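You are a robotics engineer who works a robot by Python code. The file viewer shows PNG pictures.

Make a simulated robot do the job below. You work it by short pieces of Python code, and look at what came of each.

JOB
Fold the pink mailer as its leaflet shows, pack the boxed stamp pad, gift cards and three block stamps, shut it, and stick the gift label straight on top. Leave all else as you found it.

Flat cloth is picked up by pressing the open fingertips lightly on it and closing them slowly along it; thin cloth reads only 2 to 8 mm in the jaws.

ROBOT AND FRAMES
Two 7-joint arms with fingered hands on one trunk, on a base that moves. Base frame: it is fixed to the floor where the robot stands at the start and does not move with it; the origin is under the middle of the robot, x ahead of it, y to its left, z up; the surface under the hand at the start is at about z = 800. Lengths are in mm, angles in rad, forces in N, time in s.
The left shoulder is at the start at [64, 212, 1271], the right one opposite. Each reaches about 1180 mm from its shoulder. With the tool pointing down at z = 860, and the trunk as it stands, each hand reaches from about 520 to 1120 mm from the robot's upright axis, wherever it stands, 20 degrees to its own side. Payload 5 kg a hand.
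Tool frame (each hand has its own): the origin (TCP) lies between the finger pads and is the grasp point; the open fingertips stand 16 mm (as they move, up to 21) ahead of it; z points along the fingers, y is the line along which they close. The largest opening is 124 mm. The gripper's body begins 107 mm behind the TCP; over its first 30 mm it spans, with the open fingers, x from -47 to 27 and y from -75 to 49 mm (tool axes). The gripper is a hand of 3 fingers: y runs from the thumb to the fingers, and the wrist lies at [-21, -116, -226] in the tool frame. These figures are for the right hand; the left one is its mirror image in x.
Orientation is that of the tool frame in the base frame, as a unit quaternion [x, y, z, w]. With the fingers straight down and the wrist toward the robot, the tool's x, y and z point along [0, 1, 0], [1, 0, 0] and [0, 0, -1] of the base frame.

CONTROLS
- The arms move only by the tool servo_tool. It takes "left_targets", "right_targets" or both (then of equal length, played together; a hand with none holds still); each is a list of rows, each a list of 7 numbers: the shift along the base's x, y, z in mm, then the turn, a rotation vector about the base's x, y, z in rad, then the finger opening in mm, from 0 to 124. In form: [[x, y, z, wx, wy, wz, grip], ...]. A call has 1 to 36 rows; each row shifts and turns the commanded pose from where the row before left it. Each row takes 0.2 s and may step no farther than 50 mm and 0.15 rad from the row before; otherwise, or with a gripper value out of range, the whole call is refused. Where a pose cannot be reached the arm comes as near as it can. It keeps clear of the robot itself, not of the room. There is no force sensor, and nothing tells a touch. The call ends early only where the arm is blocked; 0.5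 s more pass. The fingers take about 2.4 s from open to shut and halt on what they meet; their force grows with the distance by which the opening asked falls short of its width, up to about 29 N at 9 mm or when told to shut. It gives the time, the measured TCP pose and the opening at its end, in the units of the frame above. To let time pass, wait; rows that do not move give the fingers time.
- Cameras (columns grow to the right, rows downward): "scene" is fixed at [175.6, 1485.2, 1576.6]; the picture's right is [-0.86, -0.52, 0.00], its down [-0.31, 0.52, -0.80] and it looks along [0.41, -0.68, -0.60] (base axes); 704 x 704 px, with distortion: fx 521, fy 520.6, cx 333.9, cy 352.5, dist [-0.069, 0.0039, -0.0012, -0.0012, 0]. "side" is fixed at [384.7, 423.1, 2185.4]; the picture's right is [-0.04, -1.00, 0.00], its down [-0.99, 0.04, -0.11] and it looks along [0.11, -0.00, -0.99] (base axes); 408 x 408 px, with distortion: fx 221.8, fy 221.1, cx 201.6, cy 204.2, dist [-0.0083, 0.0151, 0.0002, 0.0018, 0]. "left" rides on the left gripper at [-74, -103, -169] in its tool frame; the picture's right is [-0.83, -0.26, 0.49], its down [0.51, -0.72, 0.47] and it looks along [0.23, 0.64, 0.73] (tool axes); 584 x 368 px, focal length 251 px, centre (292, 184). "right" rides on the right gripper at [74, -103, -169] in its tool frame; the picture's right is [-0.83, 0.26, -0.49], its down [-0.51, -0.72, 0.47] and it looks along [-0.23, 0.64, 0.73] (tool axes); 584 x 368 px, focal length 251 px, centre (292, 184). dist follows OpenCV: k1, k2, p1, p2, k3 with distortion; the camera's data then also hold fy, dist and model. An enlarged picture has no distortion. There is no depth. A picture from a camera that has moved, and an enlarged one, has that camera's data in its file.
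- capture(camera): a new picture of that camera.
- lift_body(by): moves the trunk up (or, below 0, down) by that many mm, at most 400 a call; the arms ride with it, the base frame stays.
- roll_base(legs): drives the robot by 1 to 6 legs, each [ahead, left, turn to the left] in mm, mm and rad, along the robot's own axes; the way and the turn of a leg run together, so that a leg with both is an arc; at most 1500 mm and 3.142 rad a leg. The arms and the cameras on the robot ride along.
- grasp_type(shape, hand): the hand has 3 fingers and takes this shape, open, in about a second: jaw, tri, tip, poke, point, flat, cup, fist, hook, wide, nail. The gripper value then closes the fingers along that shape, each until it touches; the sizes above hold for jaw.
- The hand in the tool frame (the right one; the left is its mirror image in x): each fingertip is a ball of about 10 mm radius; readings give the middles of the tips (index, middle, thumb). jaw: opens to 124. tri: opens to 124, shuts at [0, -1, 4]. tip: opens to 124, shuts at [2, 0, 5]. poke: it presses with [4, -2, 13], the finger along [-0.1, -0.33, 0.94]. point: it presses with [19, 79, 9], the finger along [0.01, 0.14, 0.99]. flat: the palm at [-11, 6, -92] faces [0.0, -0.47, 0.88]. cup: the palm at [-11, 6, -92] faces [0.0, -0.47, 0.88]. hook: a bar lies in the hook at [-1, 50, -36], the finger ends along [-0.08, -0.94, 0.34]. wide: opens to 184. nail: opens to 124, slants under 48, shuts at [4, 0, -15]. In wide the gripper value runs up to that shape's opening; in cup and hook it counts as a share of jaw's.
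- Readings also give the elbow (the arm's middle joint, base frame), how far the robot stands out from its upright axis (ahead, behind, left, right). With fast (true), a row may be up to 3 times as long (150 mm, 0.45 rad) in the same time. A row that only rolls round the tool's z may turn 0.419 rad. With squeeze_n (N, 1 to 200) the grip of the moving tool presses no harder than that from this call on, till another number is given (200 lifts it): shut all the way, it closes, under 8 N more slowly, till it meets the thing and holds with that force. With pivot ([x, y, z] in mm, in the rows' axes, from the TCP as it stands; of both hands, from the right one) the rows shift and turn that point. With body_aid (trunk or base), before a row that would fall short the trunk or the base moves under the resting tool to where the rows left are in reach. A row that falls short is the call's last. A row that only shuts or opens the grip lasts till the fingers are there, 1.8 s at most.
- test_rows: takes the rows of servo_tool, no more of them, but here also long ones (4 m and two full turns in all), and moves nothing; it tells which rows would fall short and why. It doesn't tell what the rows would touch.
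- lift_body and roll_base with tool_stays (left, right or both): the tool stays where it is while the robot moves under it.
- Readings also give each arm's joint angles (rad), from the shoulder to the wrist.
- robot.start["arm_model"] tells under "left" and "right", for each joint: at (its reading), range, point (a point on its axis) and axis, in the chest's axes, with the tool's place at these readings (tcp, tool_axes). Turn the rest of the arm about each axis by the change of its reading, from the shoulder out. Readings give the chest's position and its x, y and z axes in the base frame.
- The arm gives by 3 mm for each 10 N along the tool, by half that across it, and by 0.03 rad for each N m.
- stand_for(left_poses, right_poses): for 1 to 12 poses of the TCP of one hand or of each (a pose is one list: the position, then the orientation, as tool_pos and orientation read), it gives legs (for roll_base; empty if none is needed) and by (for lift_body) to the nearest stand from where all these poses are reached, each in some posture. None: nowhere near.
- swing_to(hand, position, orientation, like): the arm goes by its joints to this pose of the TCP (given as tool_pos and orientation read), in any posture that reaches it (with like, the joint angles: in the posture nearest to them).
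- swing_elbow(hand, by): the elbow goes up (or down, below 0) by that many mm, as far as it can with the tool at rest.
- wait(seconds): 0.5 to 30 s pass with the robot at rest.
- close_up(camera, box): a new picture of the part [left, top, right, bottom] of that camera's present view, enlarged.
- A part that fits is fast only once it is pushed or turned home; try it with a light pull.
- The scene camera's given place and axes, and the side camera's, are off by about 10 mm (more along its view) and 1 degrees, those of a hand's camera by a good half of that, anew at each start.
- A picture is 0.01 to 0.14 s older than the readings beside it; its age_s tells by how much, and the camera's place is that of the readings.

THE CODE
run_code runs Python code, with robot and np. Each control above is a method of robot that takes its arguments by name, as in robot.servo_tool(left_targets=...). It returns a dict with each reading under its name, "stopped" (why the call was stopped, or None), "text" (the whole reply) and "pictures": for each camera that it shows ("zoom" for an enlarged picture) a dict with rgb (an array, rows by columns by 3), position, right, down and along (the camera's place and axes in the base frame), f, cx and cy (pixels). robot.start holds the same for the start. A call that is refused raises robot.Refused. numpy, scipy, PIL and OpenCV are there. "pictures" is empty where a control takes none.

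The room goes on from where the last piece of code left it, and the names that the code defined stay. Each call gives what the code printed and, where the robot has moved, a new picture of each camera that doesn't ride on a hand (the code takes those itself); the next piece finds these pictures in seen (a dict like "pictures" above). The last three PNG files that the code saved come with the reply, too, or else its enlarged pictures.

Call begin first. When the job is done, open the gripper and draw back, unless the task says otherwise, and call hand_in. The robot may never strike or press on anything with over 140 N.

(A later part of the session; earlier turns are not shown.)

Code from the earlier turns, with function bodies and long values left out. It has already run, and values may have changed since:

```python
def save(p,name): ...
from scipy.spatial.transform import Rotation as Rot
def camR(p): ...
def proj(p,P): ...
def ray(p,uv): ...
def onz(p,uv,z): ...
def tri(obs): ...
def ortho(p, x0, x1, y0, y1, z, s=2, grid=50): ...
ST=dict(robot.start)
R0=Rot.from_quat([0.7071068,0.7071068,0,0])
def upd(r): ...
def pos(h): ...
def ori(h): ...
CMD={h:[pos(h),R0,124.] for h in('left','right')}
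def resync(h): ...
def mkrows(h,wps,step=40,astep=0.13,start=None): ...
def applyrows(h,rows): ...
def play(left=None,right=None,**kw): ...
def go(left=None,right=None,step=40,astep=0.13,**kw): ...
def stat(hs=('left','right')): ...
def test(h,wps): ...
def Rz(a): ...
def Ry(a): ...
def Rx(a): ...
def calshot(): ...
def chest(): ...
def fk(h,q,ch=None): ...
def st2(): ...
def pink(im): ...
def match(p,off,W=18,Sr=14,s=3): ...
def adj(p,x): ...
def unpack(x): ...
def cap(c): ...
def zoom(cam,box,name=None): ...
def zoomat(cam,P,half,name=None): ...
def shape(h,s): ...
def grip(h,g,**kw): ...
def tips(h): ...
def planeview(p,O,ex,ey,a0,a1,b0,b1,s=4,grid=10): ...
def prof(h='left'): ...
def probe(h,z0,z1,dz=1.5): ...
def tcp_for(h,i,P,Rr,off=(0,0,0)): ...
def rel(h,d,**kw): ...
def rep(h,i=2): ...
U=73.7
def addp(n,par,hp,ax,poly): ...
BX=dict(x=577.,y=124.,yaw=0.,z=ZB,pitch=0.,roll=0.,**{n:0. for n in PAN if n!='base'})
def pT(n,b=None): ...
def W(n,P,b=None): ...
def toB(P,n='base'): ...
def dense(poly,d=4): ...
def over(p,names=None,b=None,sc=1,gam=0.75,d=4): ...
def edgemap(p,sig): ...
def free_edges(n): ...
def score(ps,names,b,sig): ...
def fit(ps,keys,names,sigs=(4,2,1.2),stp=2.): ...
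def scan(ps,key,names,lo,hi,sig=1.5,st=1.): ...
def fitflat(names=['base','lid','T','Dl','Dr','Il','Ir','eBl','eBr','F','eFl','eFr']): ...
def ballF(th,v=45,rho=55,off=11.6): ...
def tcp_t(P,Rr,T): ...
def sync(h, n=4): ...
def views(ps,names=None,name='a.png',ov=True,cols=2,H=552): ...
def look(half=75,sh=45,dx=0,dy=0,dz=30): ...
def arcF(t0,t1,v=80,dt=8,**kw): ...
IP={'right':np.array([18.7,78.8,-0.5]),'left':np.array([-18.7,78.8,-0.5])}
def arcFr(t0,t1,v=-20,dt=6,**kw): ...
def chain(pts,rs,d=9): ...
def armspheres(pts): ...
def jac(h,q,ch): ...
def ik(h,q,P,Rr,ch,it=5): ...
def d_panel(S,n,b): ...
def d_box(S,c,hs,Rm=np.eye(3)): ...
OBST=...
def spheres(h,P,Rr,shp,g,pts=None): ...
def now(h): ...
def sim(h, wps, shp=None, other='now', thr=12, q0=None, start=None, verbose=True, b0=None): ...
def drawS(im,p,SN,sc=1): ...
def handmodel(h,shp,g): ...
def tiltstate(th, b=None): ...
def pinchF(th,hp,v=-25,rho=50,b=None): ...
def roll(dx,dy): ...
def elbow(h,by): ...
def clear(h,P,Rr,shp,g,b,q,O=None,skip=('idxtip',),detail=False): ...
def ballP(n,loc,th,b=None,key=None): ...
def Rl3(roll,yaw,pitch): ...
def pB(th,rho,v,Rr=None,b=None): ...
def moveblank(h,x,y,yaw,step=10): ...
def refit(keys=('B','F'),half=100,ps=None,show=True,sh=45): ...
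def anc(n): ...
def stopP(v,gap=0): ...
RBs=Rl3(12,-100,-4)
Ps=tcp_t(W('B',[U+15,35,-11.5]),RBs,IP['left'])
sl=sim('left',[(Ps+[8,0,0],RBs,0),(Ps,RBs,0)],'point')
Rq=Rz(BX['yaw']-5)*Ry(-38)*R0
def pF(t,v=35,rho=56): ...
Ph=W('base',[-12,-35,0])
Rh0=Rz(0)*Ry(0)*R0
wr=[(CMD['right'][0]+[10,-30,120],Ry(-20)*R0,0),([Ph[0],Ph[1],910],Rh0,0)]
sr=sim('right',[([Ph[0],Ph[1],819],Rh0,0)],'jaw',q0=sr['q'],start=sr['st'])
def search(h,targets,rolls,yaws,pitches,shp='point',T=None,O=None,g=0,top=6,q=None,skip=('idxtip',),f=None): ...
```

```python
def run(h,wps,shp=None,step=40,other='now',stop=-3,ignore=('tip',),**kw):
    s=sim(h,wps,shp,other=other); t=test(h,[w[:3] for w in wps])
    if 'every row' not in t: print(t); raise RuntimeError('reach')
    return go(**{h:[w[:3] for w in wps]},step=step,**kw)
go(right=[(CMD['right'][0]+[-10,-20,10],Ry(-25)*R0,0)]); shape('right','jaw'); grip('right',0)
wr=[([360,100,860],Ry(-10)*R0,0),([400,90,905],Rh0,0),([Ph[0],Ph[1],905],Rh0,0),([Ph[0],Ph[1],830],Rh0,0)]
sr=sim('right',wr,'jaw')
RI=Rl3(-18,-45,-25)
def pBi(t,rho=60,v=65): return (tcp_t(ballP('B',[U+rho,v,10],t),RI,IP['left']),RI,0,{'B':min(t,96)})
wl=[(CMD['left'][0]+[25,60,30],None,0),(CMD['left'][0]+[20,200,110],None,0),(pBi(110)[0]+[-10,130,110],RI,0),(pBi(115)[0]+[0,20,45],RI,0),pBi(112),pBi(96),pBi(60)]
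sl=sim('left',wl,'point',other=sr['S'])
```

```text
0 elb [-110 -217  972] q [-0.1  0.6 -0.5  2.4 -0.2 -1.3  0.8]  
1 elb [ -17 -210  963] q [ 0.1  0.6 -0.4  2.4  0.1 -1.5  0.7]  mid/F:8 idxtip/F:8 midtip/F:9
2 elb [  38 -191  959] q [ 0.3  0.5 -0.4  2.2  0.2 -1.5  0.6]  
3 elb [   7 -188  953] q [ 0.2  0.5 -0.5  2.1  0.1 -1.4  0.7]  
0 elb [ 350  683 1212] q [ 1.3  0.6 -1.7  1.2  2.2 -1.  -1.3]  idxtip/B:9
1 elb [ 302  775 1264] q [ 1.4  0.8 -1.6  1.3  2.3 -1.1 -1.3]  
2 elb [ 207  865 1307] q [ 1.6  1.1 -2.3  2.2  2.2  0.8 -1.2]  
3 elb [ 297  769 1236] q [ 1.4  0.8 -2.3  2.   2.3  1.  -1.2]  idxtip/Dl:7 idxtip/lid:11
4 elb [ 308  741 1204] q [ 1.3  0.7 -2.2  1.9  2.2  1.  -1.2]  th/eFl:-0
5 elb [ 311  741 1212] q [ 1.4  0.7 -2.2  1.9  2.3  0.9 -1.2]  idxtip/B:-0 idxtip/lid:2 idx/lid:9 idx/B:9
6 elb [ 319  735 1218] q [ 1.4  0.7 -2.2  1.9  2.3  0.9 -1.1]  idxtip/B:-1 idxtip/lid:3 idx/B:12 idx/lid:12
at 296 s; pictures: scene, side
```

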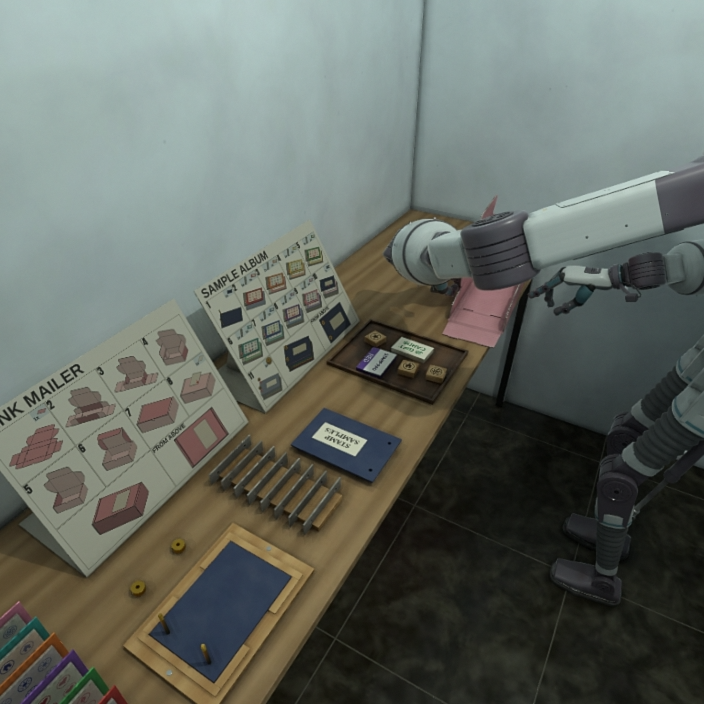

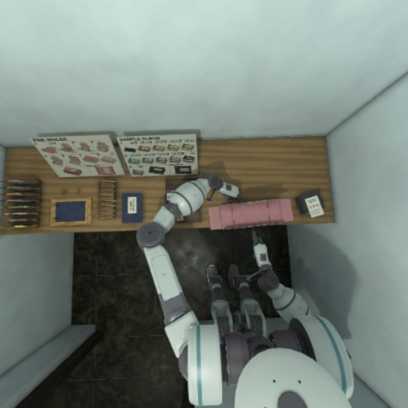

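```python
wr[0]=([352,100,865],Ry(-10)*R0,0); wr[1]=([395,90,910],Rh0,0)
go(right=wr); go(right=[([Ph[0],Ph[1],815],)],step=8); rep('right',0)
wl[3]=(pBi(110)[0]+[-4,20,45],RI,0); wl[4]=pBi(106)
print(test('left',[w[:3] for w in wl])[:200])
go(left=[w[:3] for w in wl[:5]],step=30); st2()
go(left=[pBi(t)[:3] for t in (96,85,75,65)],step=6); BX['B']=66
ps=refit(keys=('B',))
go(left=[pBi(t)[:3] for t in (75,85,96,106)],step=6); BX['B']=90
ps=refit(keys=('B',),show=False); views(ps,name='b.png')
```

```text
[468.4  90.9 815. ] err [ 0.3 -0.5  3.2] tip [475.8 103.4 814.1] [13.0, 7.1, 4.1]
every row is in reach
left fingertips at the last pose, as now bent (base frame): [[569.0, 199.0, 858.0], [504.0, 294.0, 867.0], [527.0, 229.0, 859.0]]
left t 307.7 pos [490.9 258.2 820.3] err [-1.3  1.8  6.6] aerr [-0.021 -0.002  0.006] gap 119.0 q [1.248, 0.745, -2.094, 1.958, 2.232, 0.887, -1.253]
right t 307.7 pos [466.8  91.9 819.2] err [-1.6  1.   4.2] aerr [ 0.006 -0.011 -0.003] gap 0.1 q [0.185, 0.52, -0.466, 2.121, 0.099, -1.33, 0.661]
elb [277.6, 765.5, 1180.7] [2.0, -183.3, 946.9] [592.0, 260.0, 605.0, 525.0]
{'x': np.float64(498.6), 'y': np.float64(102.1), 'yaw': np.float64(10.0)} score 1.254
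B 88.0 [(88.0, 0.92), (80.0, 0.77), (48.0, 0.72)]
{'x': np.float64(505.6), 'y': np.float64(90.0), 'yaw': np.float64(16.0)} score 1.331
B 114.0 [(114.0, 0.97), (111.0, 0.93), (93.0, 0.88)]
at 312 s; pictures: scene, side, a.png, b.png
```

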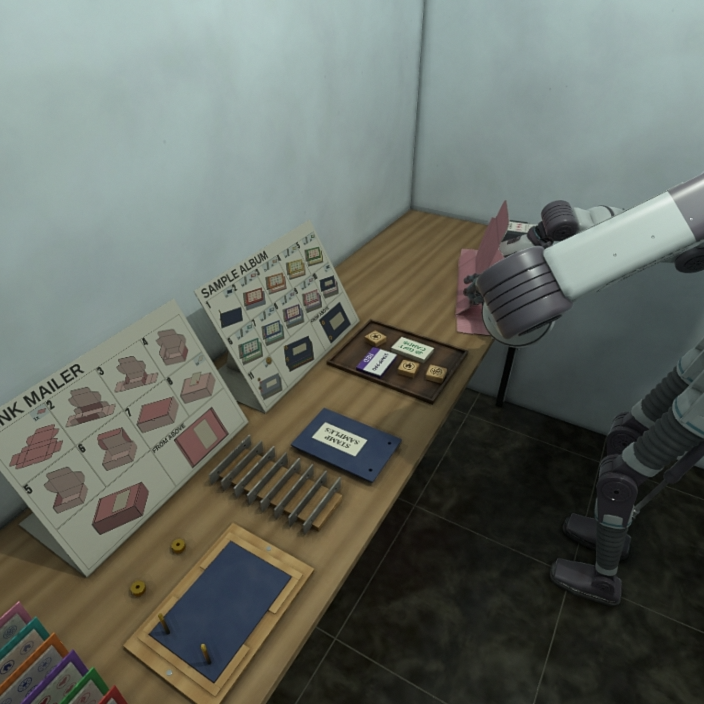

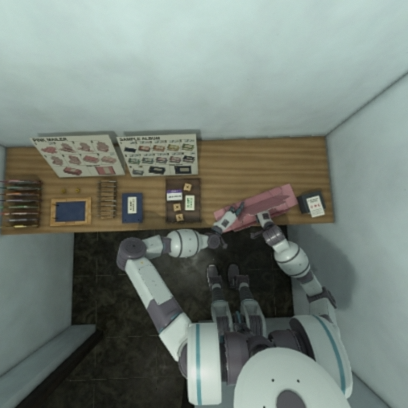

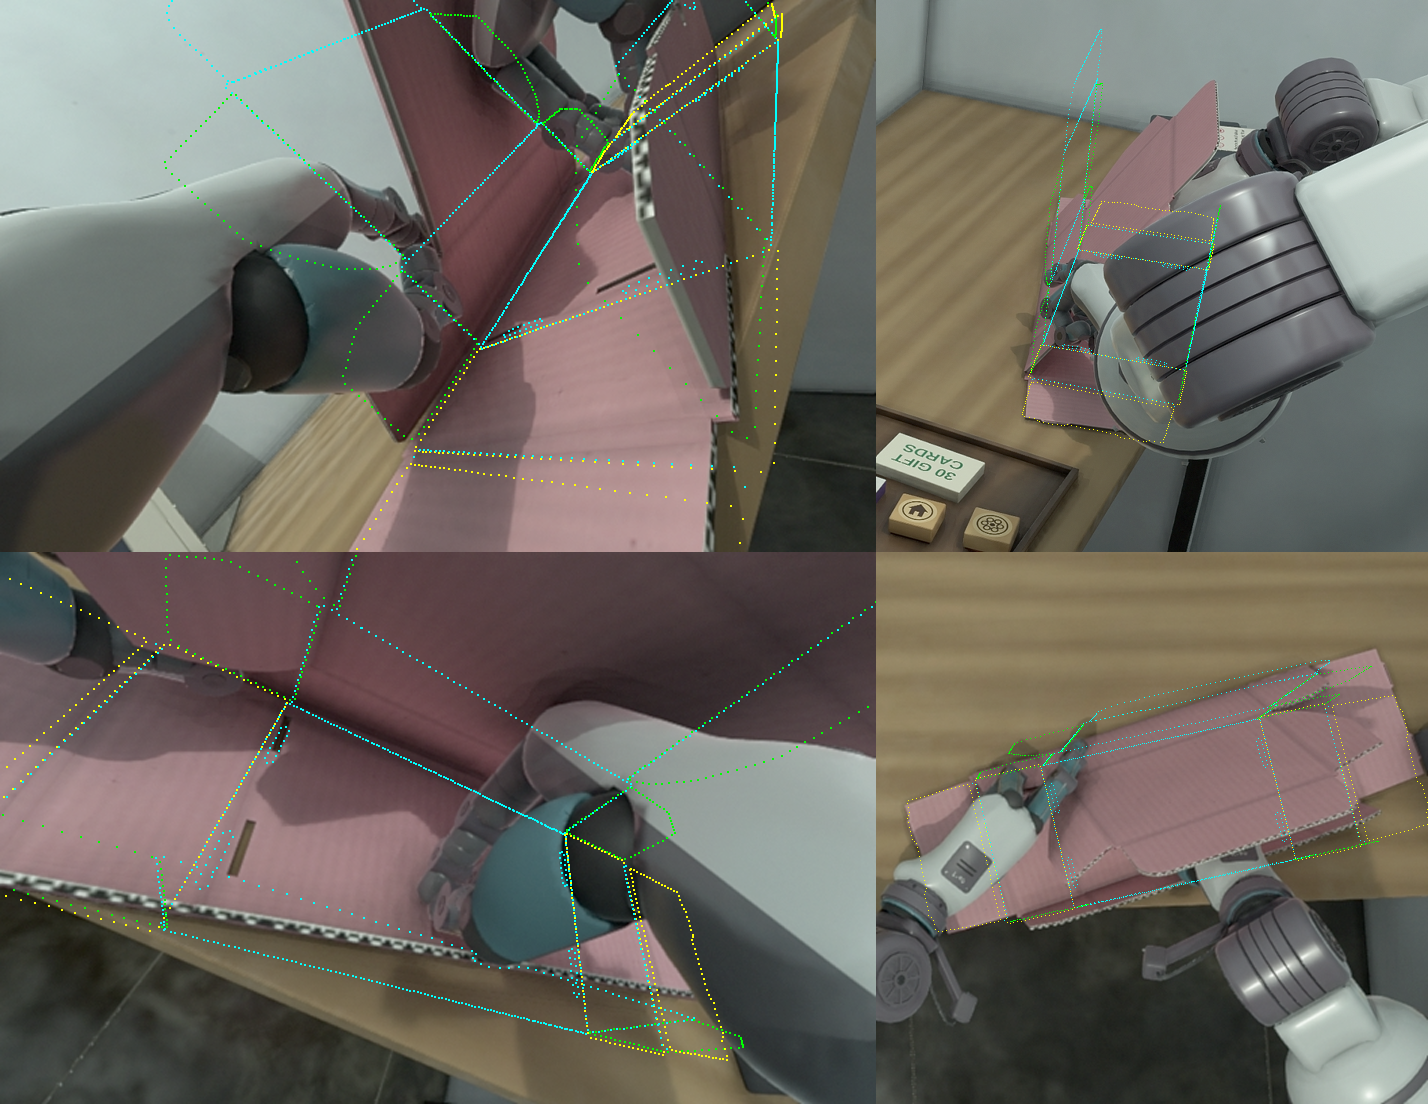

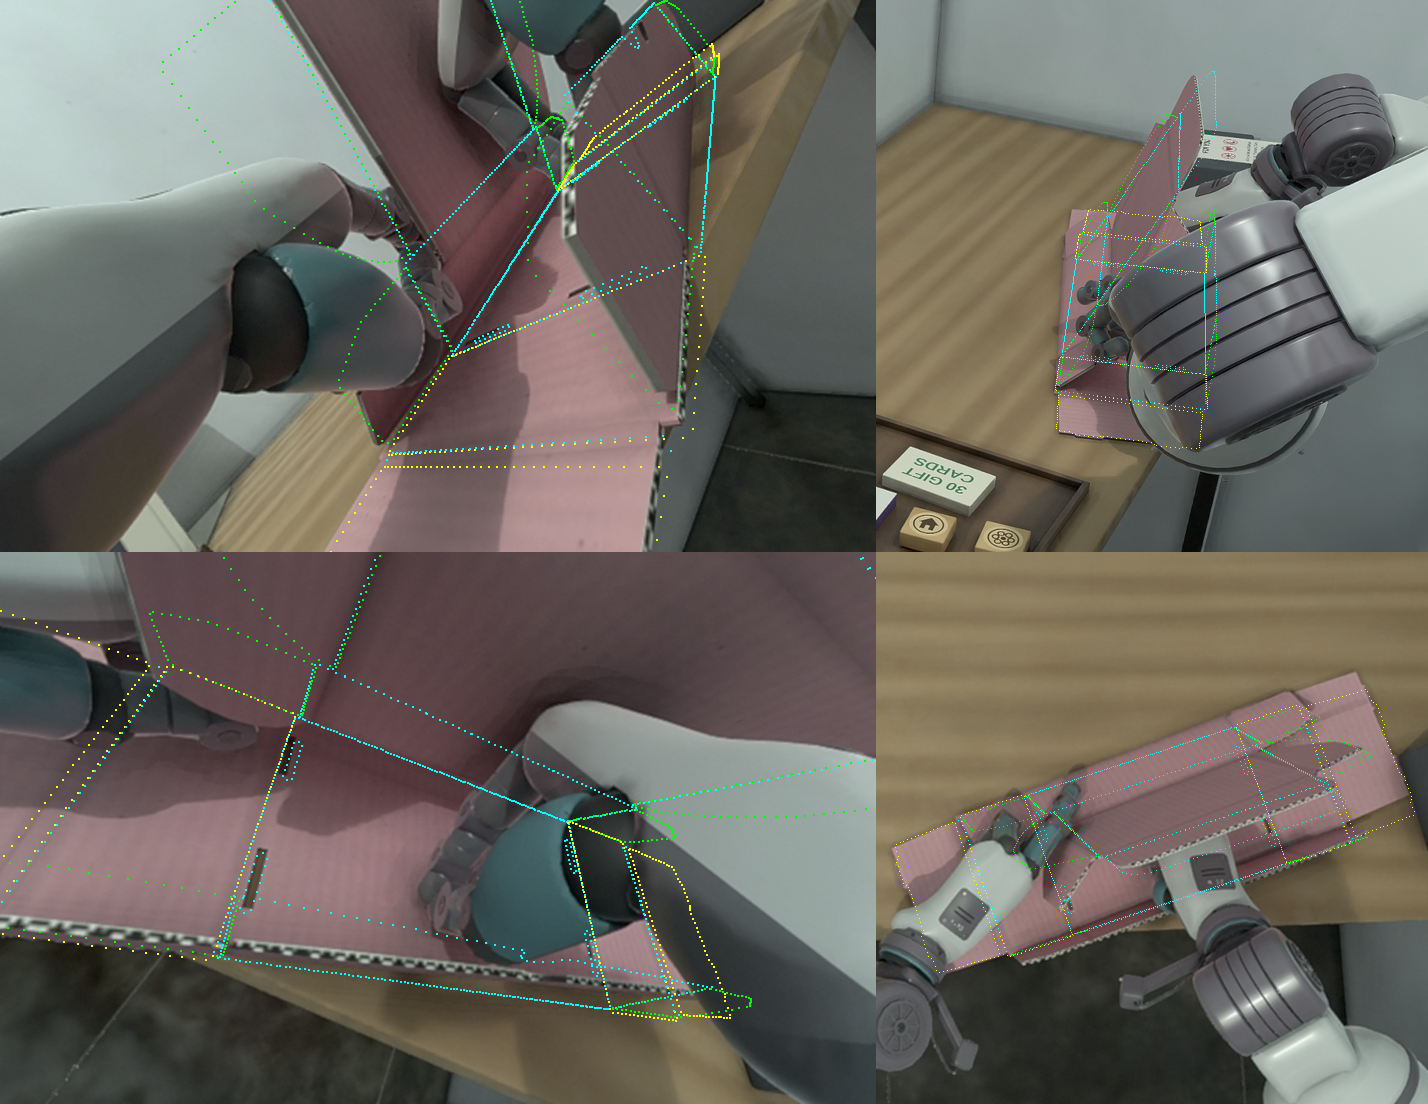

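```python
st2()
go(left=[(CMD['left'][0]+[12,15,30],),(CMD['left'][0]+[20,80,70],),(CMD['left'][0]+[15,200,110],)],step=10); st2()
ps=look(half=100,dz=50,sh=50)
views(ps,ov=False)
save(ortho(ps[3],330,720,-280,420,802.4,1.6,25),'b.png')
```

```text
left t 311.9 pos [509.8 243.2 816.6] err [4.6 7.  2.9] aerr [-0.025  0.005  0.021] gap 119.0 q [1.257, 0.698, -2.084, 1.922, 2.276, 0.895, -1.253]
right t 311.9 pos [465.8  92.9 818.5] err [-2.6  2.   3.5] aerr [ 0.006 -0.017 -0.   ] gap 0.1 q [0.18, 0.524, -0.466, 2.129, 0.094, -1.323, 0.663]
elb [290.5, 746.6, 1175.8] [-5.0, -187.1, 948.1] [610.0, 260.0, 587.0, 526.0]
left t 317.4 pos [519.8 436.9 923.4] err [-0.4  0.7 -0.3] aerr [-0.    -0.002 -0.001] gap 119.0 q [1.438, 1.169, -2.077, 2.087, 2.059, 0.55, -1.073]
right t 317.4 pos [468.4  92.5 818.5] err [0.  1.6 3.5] aerr [ 0.003 -0.003 -0.003] gap 0.1 q [0.19, 0.52, -0.469, 2.122, 0.103, -1.34, 0.658]
elb [159.9, 891.0, 1290.1] [1.5, -183.5, 951.2] [620.0, 260.0, 730.0, 525.0]
at 317 s; pictures: scene, side, a.png, b.png
```

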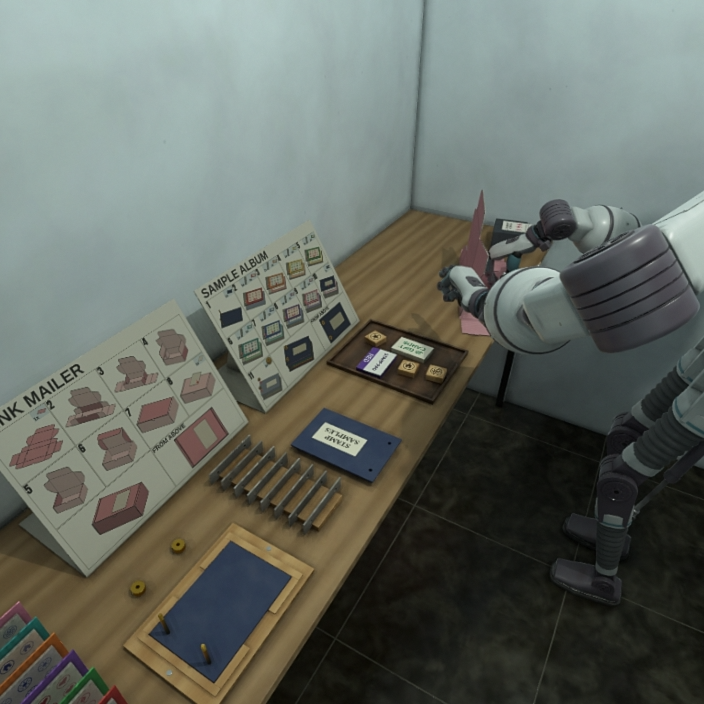

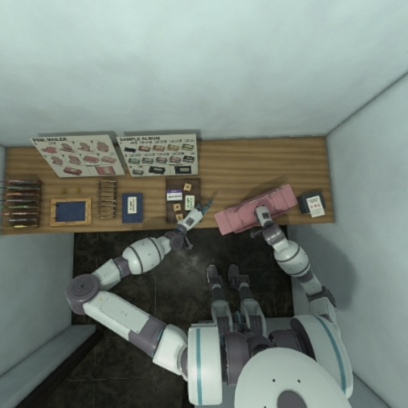

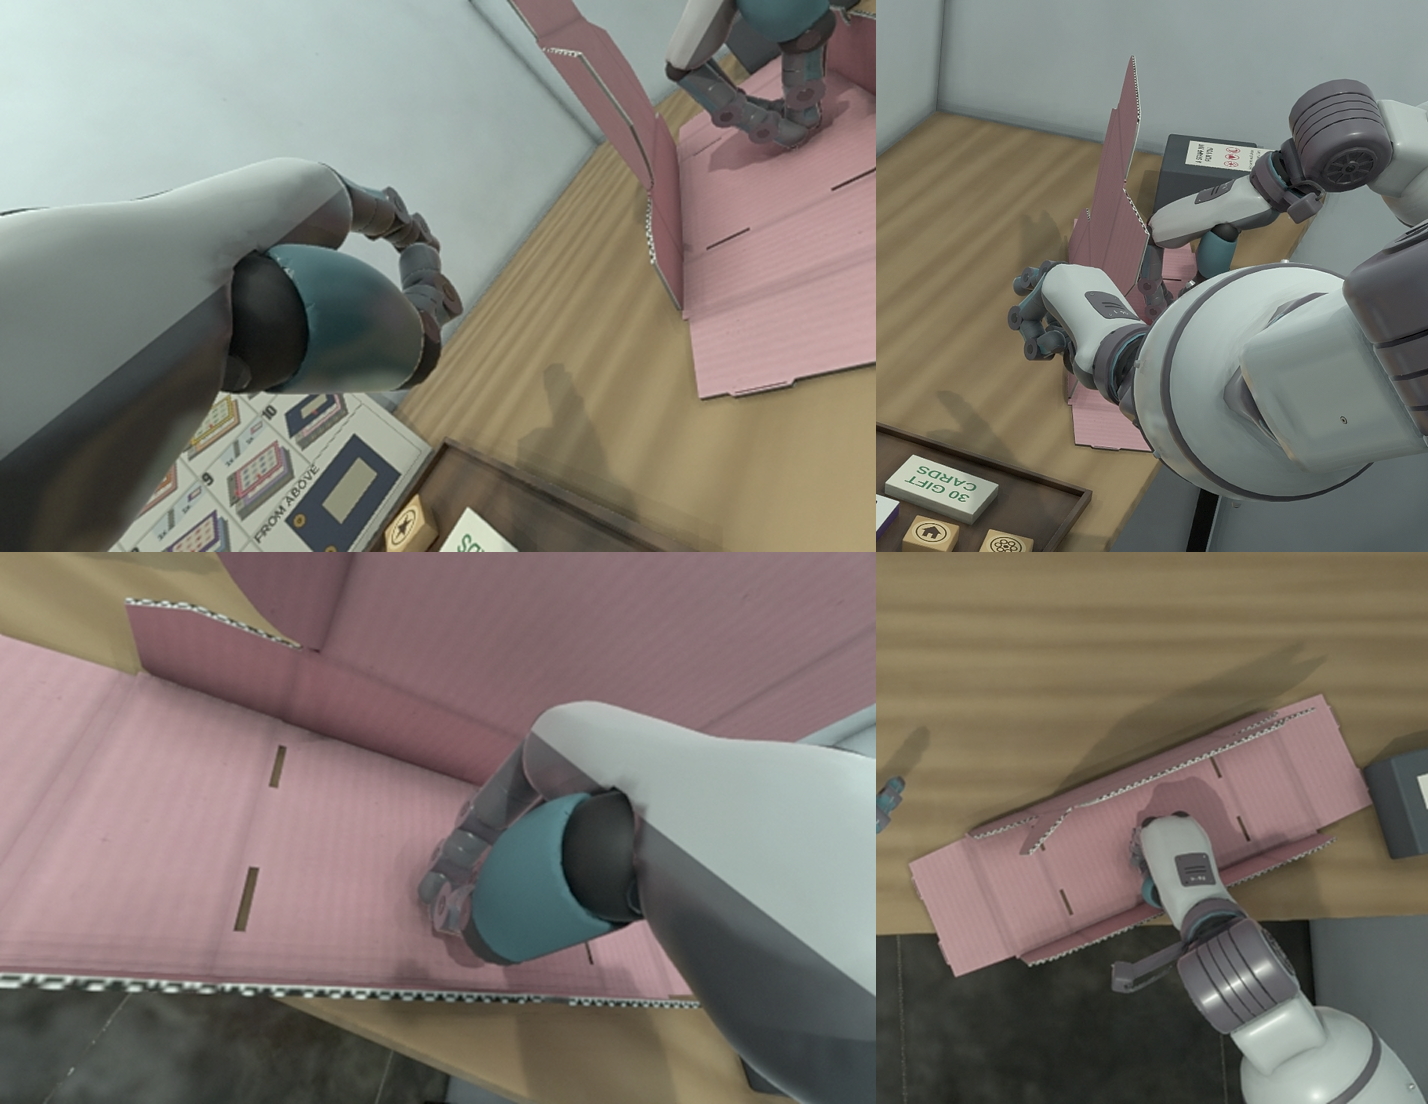

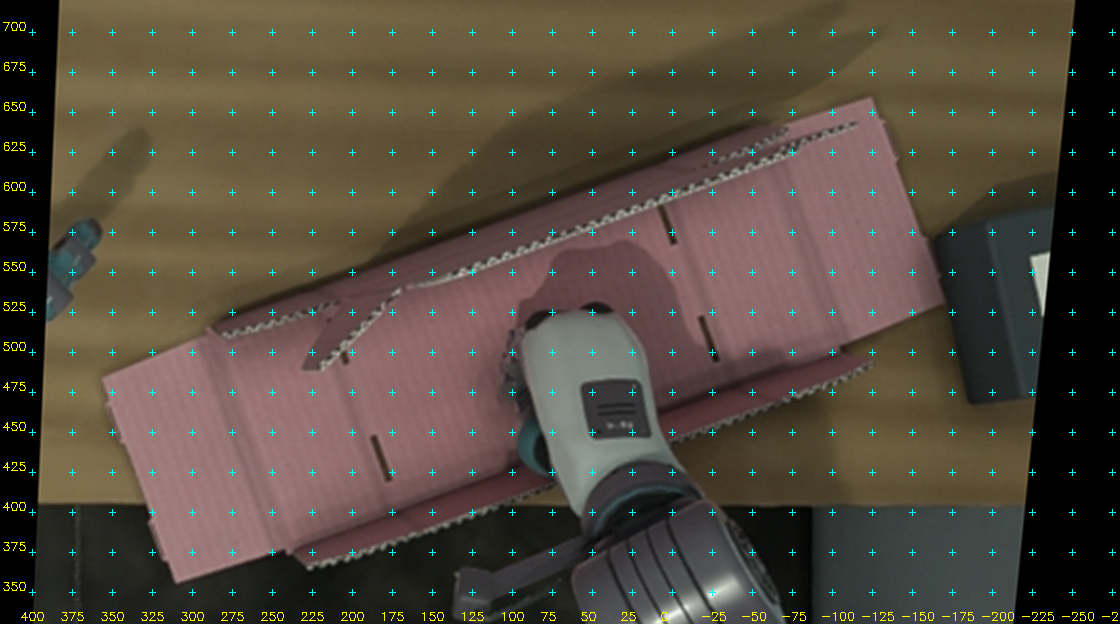

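```python
go(right=[(CMD['right'][0]+[8,3,10],),(CMD['right'][0]+[8,3,70],),(CMD['right'][0]+[-30,-10,110],)],step=12)
BX.update(x=505,y=89,yaw=20,B=102,F=85,Dl=30)
ps=look(half=100,dz=50,sh=50)
fit(ps,['x','y','yaw'],['base','Il','Ir','Sl','Sr'])
scan(ps,'B',['eBl','eBr'],80,120); scan(ps,'lid',['lid','T','Dr'],-20,30); scan(ps,'Dl',['Dl'],0,70); scan(ps,'F',['F','eFl','eFr'],60,110)
fit(ps,['B','lid','Dl','Dr','T','eBl'],['lid','T','Dl','Dr','eBl','eBr'],sigs=(2,1.2))
views(ps)
save(ortho(zoomat('side',[520,-220,850],34),400,700,-380,-80,801,2.4,25),'b.png')
```

```text
{'x': np.float64(507.7), 'y': np.float64(92.3), 'yaw': np.float64(20.0)} score 2.431
B 100.0 [(100.0, 2.14), (94.0, 2.06), (104.0, 2.04)]
lid -5.0 [(-5.0, 1.65), (-9.0, 1.2), (29.0, 0.8)]
Dl 31.0 [(31.0, 1.95), (28.0, 1.9), (15.0, 1.37)]
F 76.0 [(76.0, 2.07), (97.0, 1.36), (95.0, 1.36)]
{'B': np.float64(100.3), 'lid': np.float64(-4.3), 'Dl': np.float64(28.7), 'Dr': np.float64(1.1), 'T': np.float64(-2.1), 'eBl': np.float64(0.0)} score 1.939
at 320 s; pictures: scene, side, a.png, b.png
```

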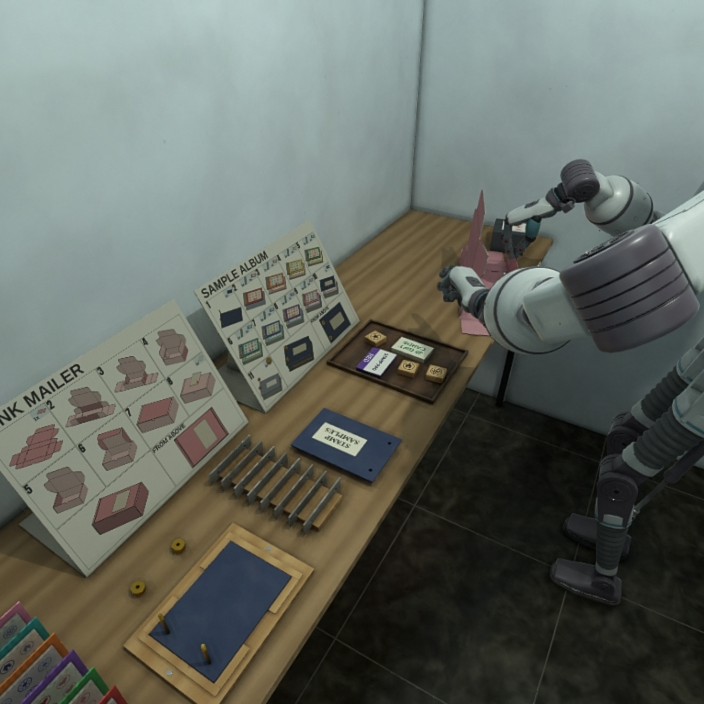

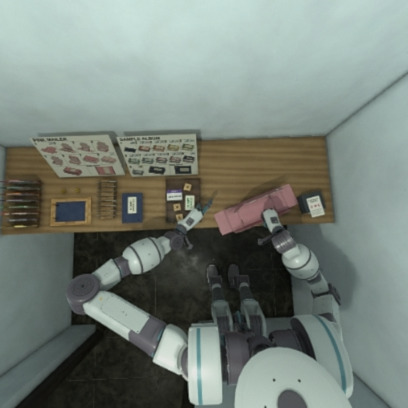

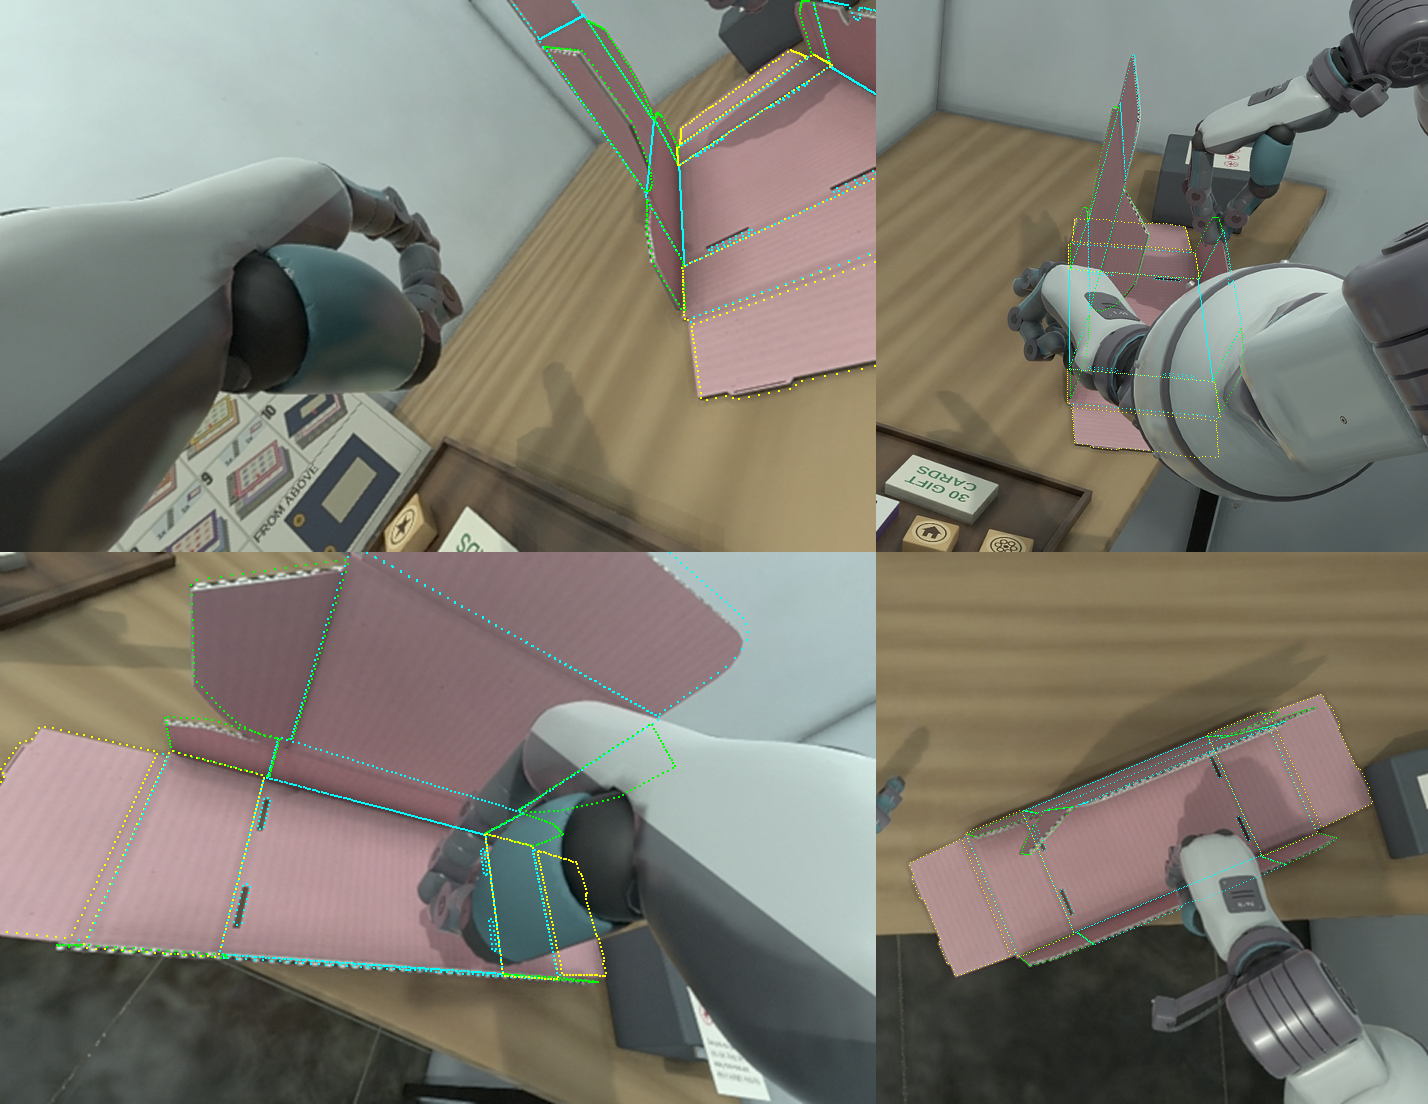

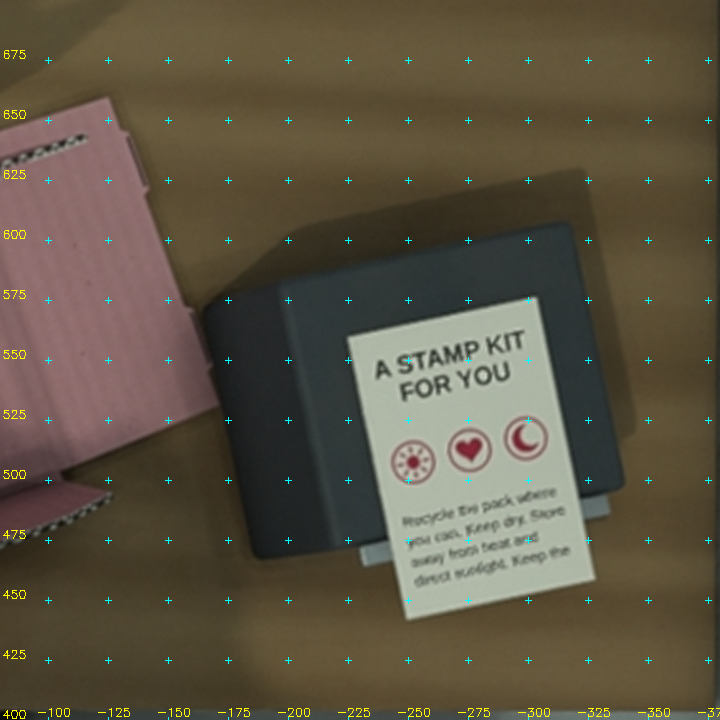

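```python
OBST['disp']=(np.array([531,-231,837.]),np.array([54,59,36]),Rz(12).as_matrix())
OBST['label']=(np.array([460,-246,874.]),np.array([25,45,2]),Rz(12).as_matrix())
_mk=mkrows
def goS(h,wps,step=30,astep=0.1,pause=2,**kw):
    rows=[]; st=list(CMD[h])
    for w in wps:
        r=mkrows(h,[w[:3]],step,astep,start=st)
        for q in r: st=[st[0]+np.array(q[:3]),Rot.from_rotvec(q[3:6])*st[1],q[6]]
        rows+=r+[[0]*6+[r[-1][6]]]*pause
    return play(**{h:rows},**kw)
_sim=sim
import inspect
def sim(h,wps,shp=None,other='now',thr=15,q0=None,start=None,verbose=True,b0=None):
    global mkrows
    mkrows=lambda h,w,s,a,start=None:_mk(h,w,12,0.06,start)
    try: return _sim(h,wps,shp,other,thr,q0,start,verbose,b0)
    finally: mkrows=_mk
grip('right',40)
p0=(W('F',[-U-50,-25,-0.8]),Rz(BX['yaw'])*Ry(-5)*R0)
wr=[(p0[0]+[0,0,55],p0[1],40),(p0[0],p0[1],40)]
s=sim('right',wr)
goS('right',wr,step=20); play(right=[[0]*6+[0]],squeeze_n=10); print(ST['right_finger_gap']); rel('right',[0,0,1.5])
moveblank('right',505,142,14); rel('right',[0,0,-1]); grip('right',40)
ps=refit(keys=('F',)); st2()
```

```text
0 elb [ -26 -294 1025] q [ 0.1  0.8 -0.3  2.3  0.5 -1.2  0.4]  arm/rwall:28
1 elb [ -44 -282 1014] q [ 0.1  0.8 -0.3  2.2  0.4 -1.1  0.4]  thtip/F:14
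0.4
0 elb [ -41 -219  966] q [ 0.1  0.6 -0.4  2.3  0.2 -1.2  0.5]  midtip/F:-3 idxtip/F:-3 thtip/F:-2 th/F:2 idx/F:4 mid/F:12
{'x': np.float64(498.3), 'y': np.float64(139.3), 'yaw': np.float64(14.0)} score 2.466
F 82.0 [(82.0, 1.95), (86.0, 1.69), (96.0, 1.42)]
left t 329.9 pos [521.2 436.1 923.9] err [ 1.  -0.1  0.2] aerr [-0.003 -0.001 -0.002] gap 119.0 q [1.438, 1.171, -2.077, 2.087, 2.058, 0.55, -1.072]
right t 329.9 pos [426.7  97.7 853.8] err [-0.3  0.9  2.6] aerr [0.002 0.001 0.001] gap 40.1 q [0.084, 0.597, -0.41, 2.264, 0.211, -1.21, 0.463]
elb [159.9, 891.0, 1290.1] [-39.6, -218.2, 966.3] [620.0, 260.0, 730.0, 559.0]
at 330 s; pictures: scene, side, a.png
```

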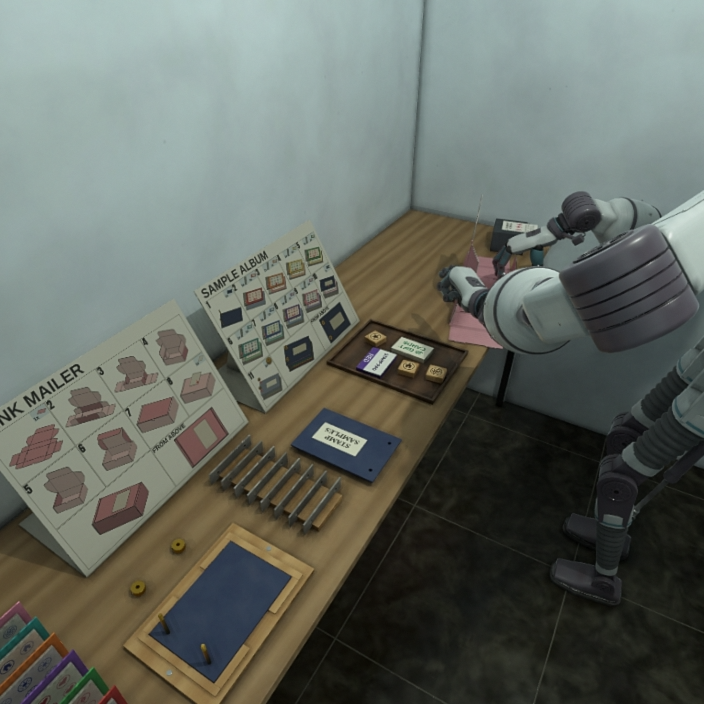

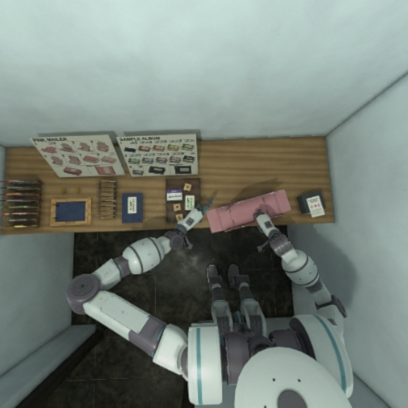

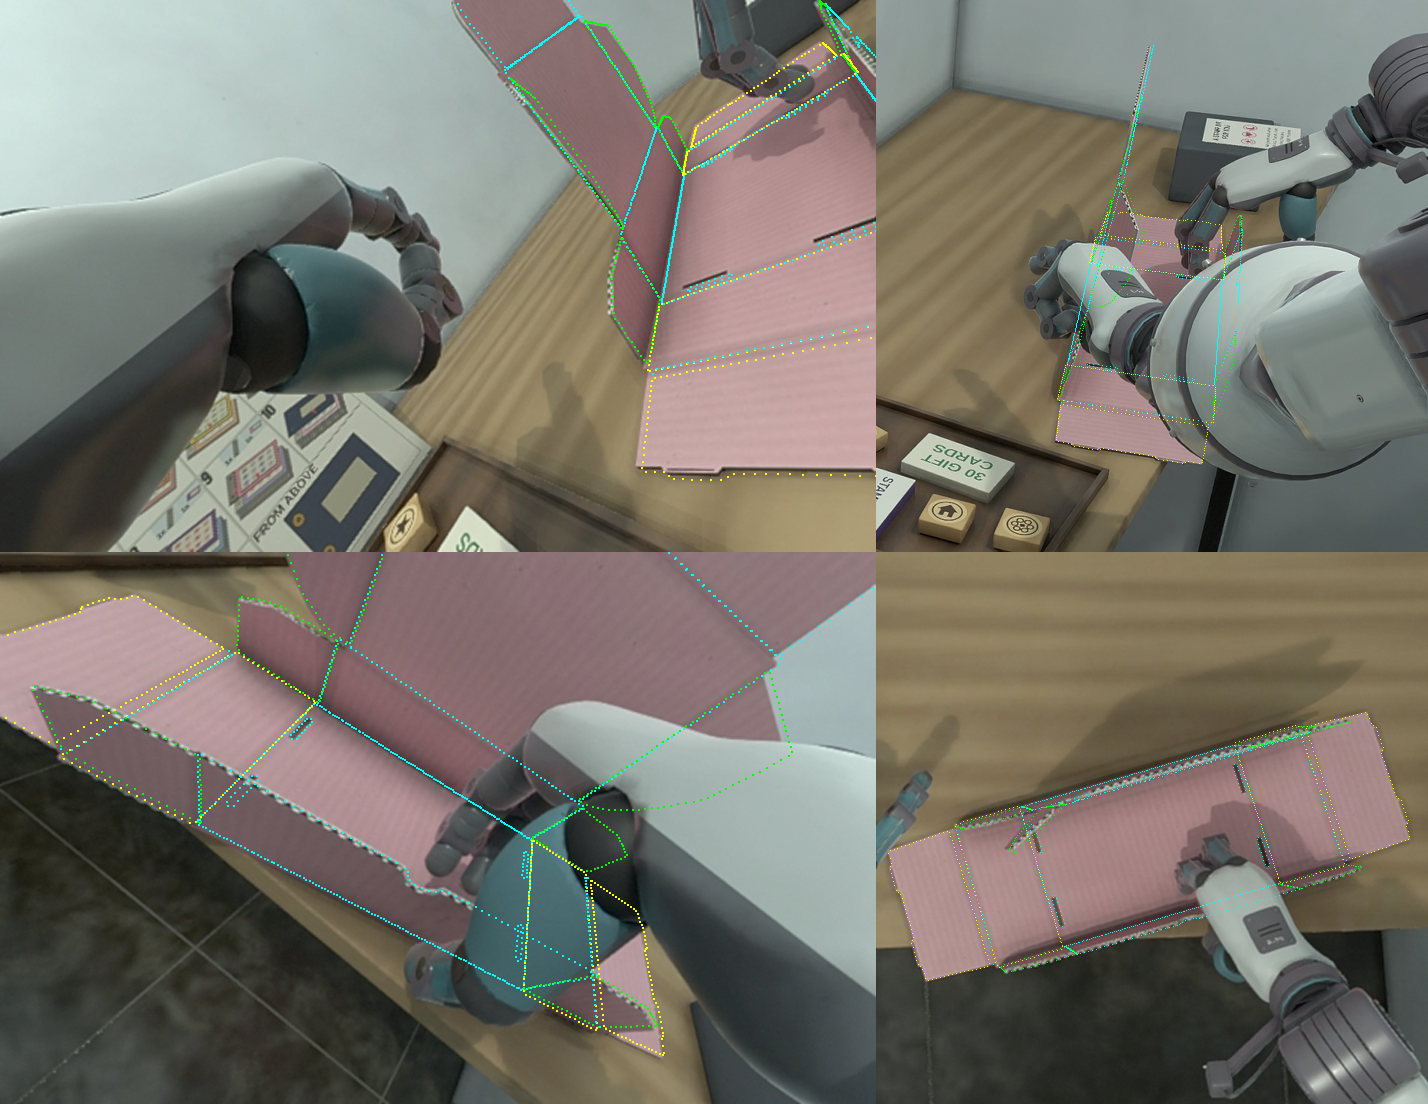

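```python
Ph=W('base',[-10,-5,0]); Rh0=Rz(8)*R0
wr=[(CMD['right'][0]+[0,0,55],None,40),([Ph[0]-10,Ph[1],908],Rh0,0),([Ph[0],Ph[1],835],Rh0,0)]
s=sim('right',wr); goS('right',wr[:2]); grip('right',0,squeeze_n=200); goS('right',wr[2:]); go(right=[([Ph[0],Ph[1],815],)],step=8); rep('right',0)
go(left=[(CMD['left'][0]+[-40,20,30],)]); shape('left','jaw'); grip('left',40)
def pinchD(n,al,upd_={},d=42,a=232,back=0):
    b={**BX,**upd_}; s=1 if n[-1]=='l' else -1
    Rm,t=pT(n,b); P=W(n,[a,s*(103.5+d),-0.8],b)
    # panel axes: ex along the crease (up), ey outward*s, ez inside normal
    z=-(np.cos(np.radians(al))*Rm[:,0]+np.sin(np.radians(al))*s*Rm[:,1]); y=-Rm[:,2]; Rr=Rot.from_matrix(np.c_[np.cross(y,z),y,z])
    return (P-z*(back+4),Rr,None,upd_)
for al in (50,75):
    wl=[pinchD('Dl',al,back=90),pinchD('Dl',al),pinchD('Dl',al,dict(B=85,Dl=-25))]; wl=[(w[0],w[1],g,w[3]) for w,g in zip(wl,(40,40,0))]
    s=sim('left',wl); print(test('left',[w[:3] for w in wl])[:150])
```

```text
0 elb [ -18 -224  970] q [ 0.1  0.6 -0.4  2.3  0.3 -1.3  0.5]  thtip/F:14
1 elb [  59 -161  946] q [ 0.3  0.5 -0.5  2.2  0.2 -1.5  0.5]  
2 elb [  35 -158  939] q [ 0.3  0.5 -0.5  2.1  0.2 -1.4  0.5]  mid/lid:13
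[489.8 132.  815. ] err [1.4 1.2 4.1] tip [495.3 142.8 814.2] [8.9, 5.4, 4.9]
0 elb [ 215  828 1197] q [ 1.2  0.9 -1.8  2.5  2.8  1.5 -0.4]  
1 elb [ 256  774 1162] q [ 1.1  0.8 -1.8  2.3  2.9  1.5 -0.4]  
2 elb [ 278  814 1316] q [ 1.6  0.9 -2.   1.8  2.2 -0.1  0.4] IKERR 0.441 idxtip/Dl:-3 midtip/Dl:-3 thtip/Dl:-2 idx/Dl:2 th/Dl:4 mid/Dl:11
left hand would fall short: row 3 (row 3: joint 5 at its end (1 is at the shoulder); short by 73.0 mm and 0.873 rad; another posture of the arm reache
0 elb [ 162  843 1163] q [ 1.   1.  -1.9  2.3  2.2  1.4  0.1]  
1 elb [ 217  785 1129] q [ 1.   0.8 -1.8  2.1  2.3  1.4  0.1]  
2 elb [ 283  802 1282] q [ 1.5  0.9 -2.1  1.7  0.9  0.5  1.9]  idxtip/Dl:-3 midtip/Dl:-3 thtip/Dl:-2 idx/Dl:2 th/Dl:5 mid/Dl:11
every row is in reach
left fingertips at the last pose, as now bent (base frame): [[603.0, 295.0, 959.0], [602.0, 300.0, 937.0], [545.0, 310.0, 961.0]
at 339 s; pictures: scene, side
```

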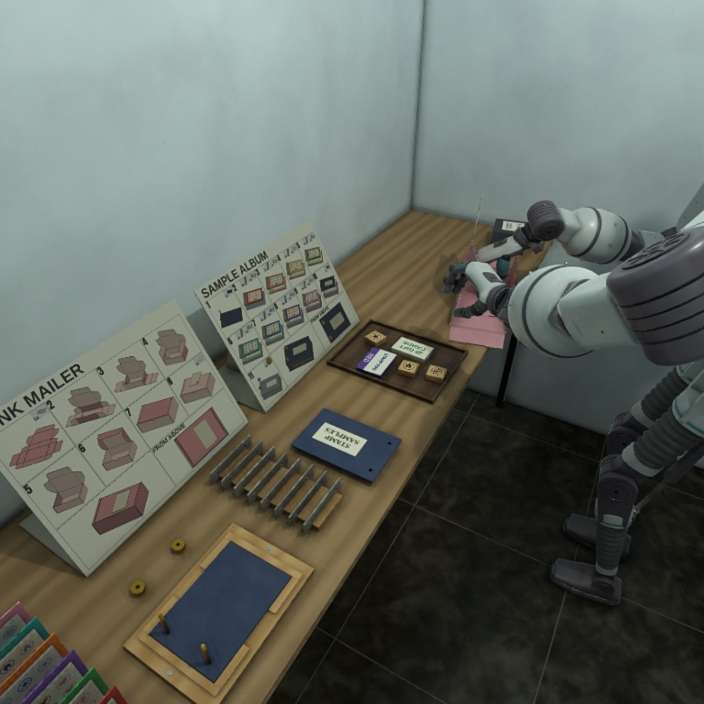

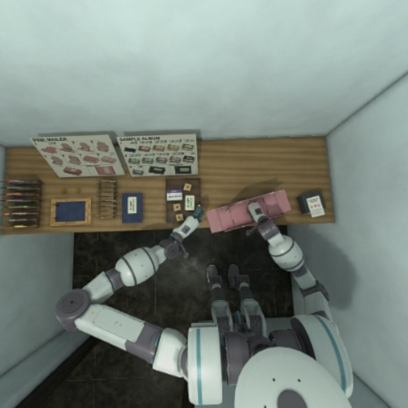

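```python
al=80
w=pinchD('Dl',al,back=80); s=sim('left',[(w[0],w[1],40)]); goS('left',[(w[0],w[1],40)])
ps=look(half=100,dz=80,sh=50)
fit(ps,['x','y','yaw'],['base','Il','Ir','Sl','Sr']); fit(ps,['B','lid','Dl'],['lid','T','Dl','Dr','eBl','eBr'],sigs=(2,1.2))
w=pinchD('Dl',al); goS('left',[(w[0],w[1],40)],step=15)
ps=look(half=100,dz=80,sh=50); views(ps)
```

```text
0 elb [ 165  833 1148] q [ 1.   1.  -1.9  2.2  2.1  1.4  0.2]  
{'x': np.float64(497.9), 'y': np.float64(139.4), 'yaw': np.float64(13.9)} score 2.082
{'B': np.float64(95.8), 'lid': np.float64(0.6), 'Dl': np.float64(32.7)} score 1.575
at 345 s; pictures: scene, side, a.png
```

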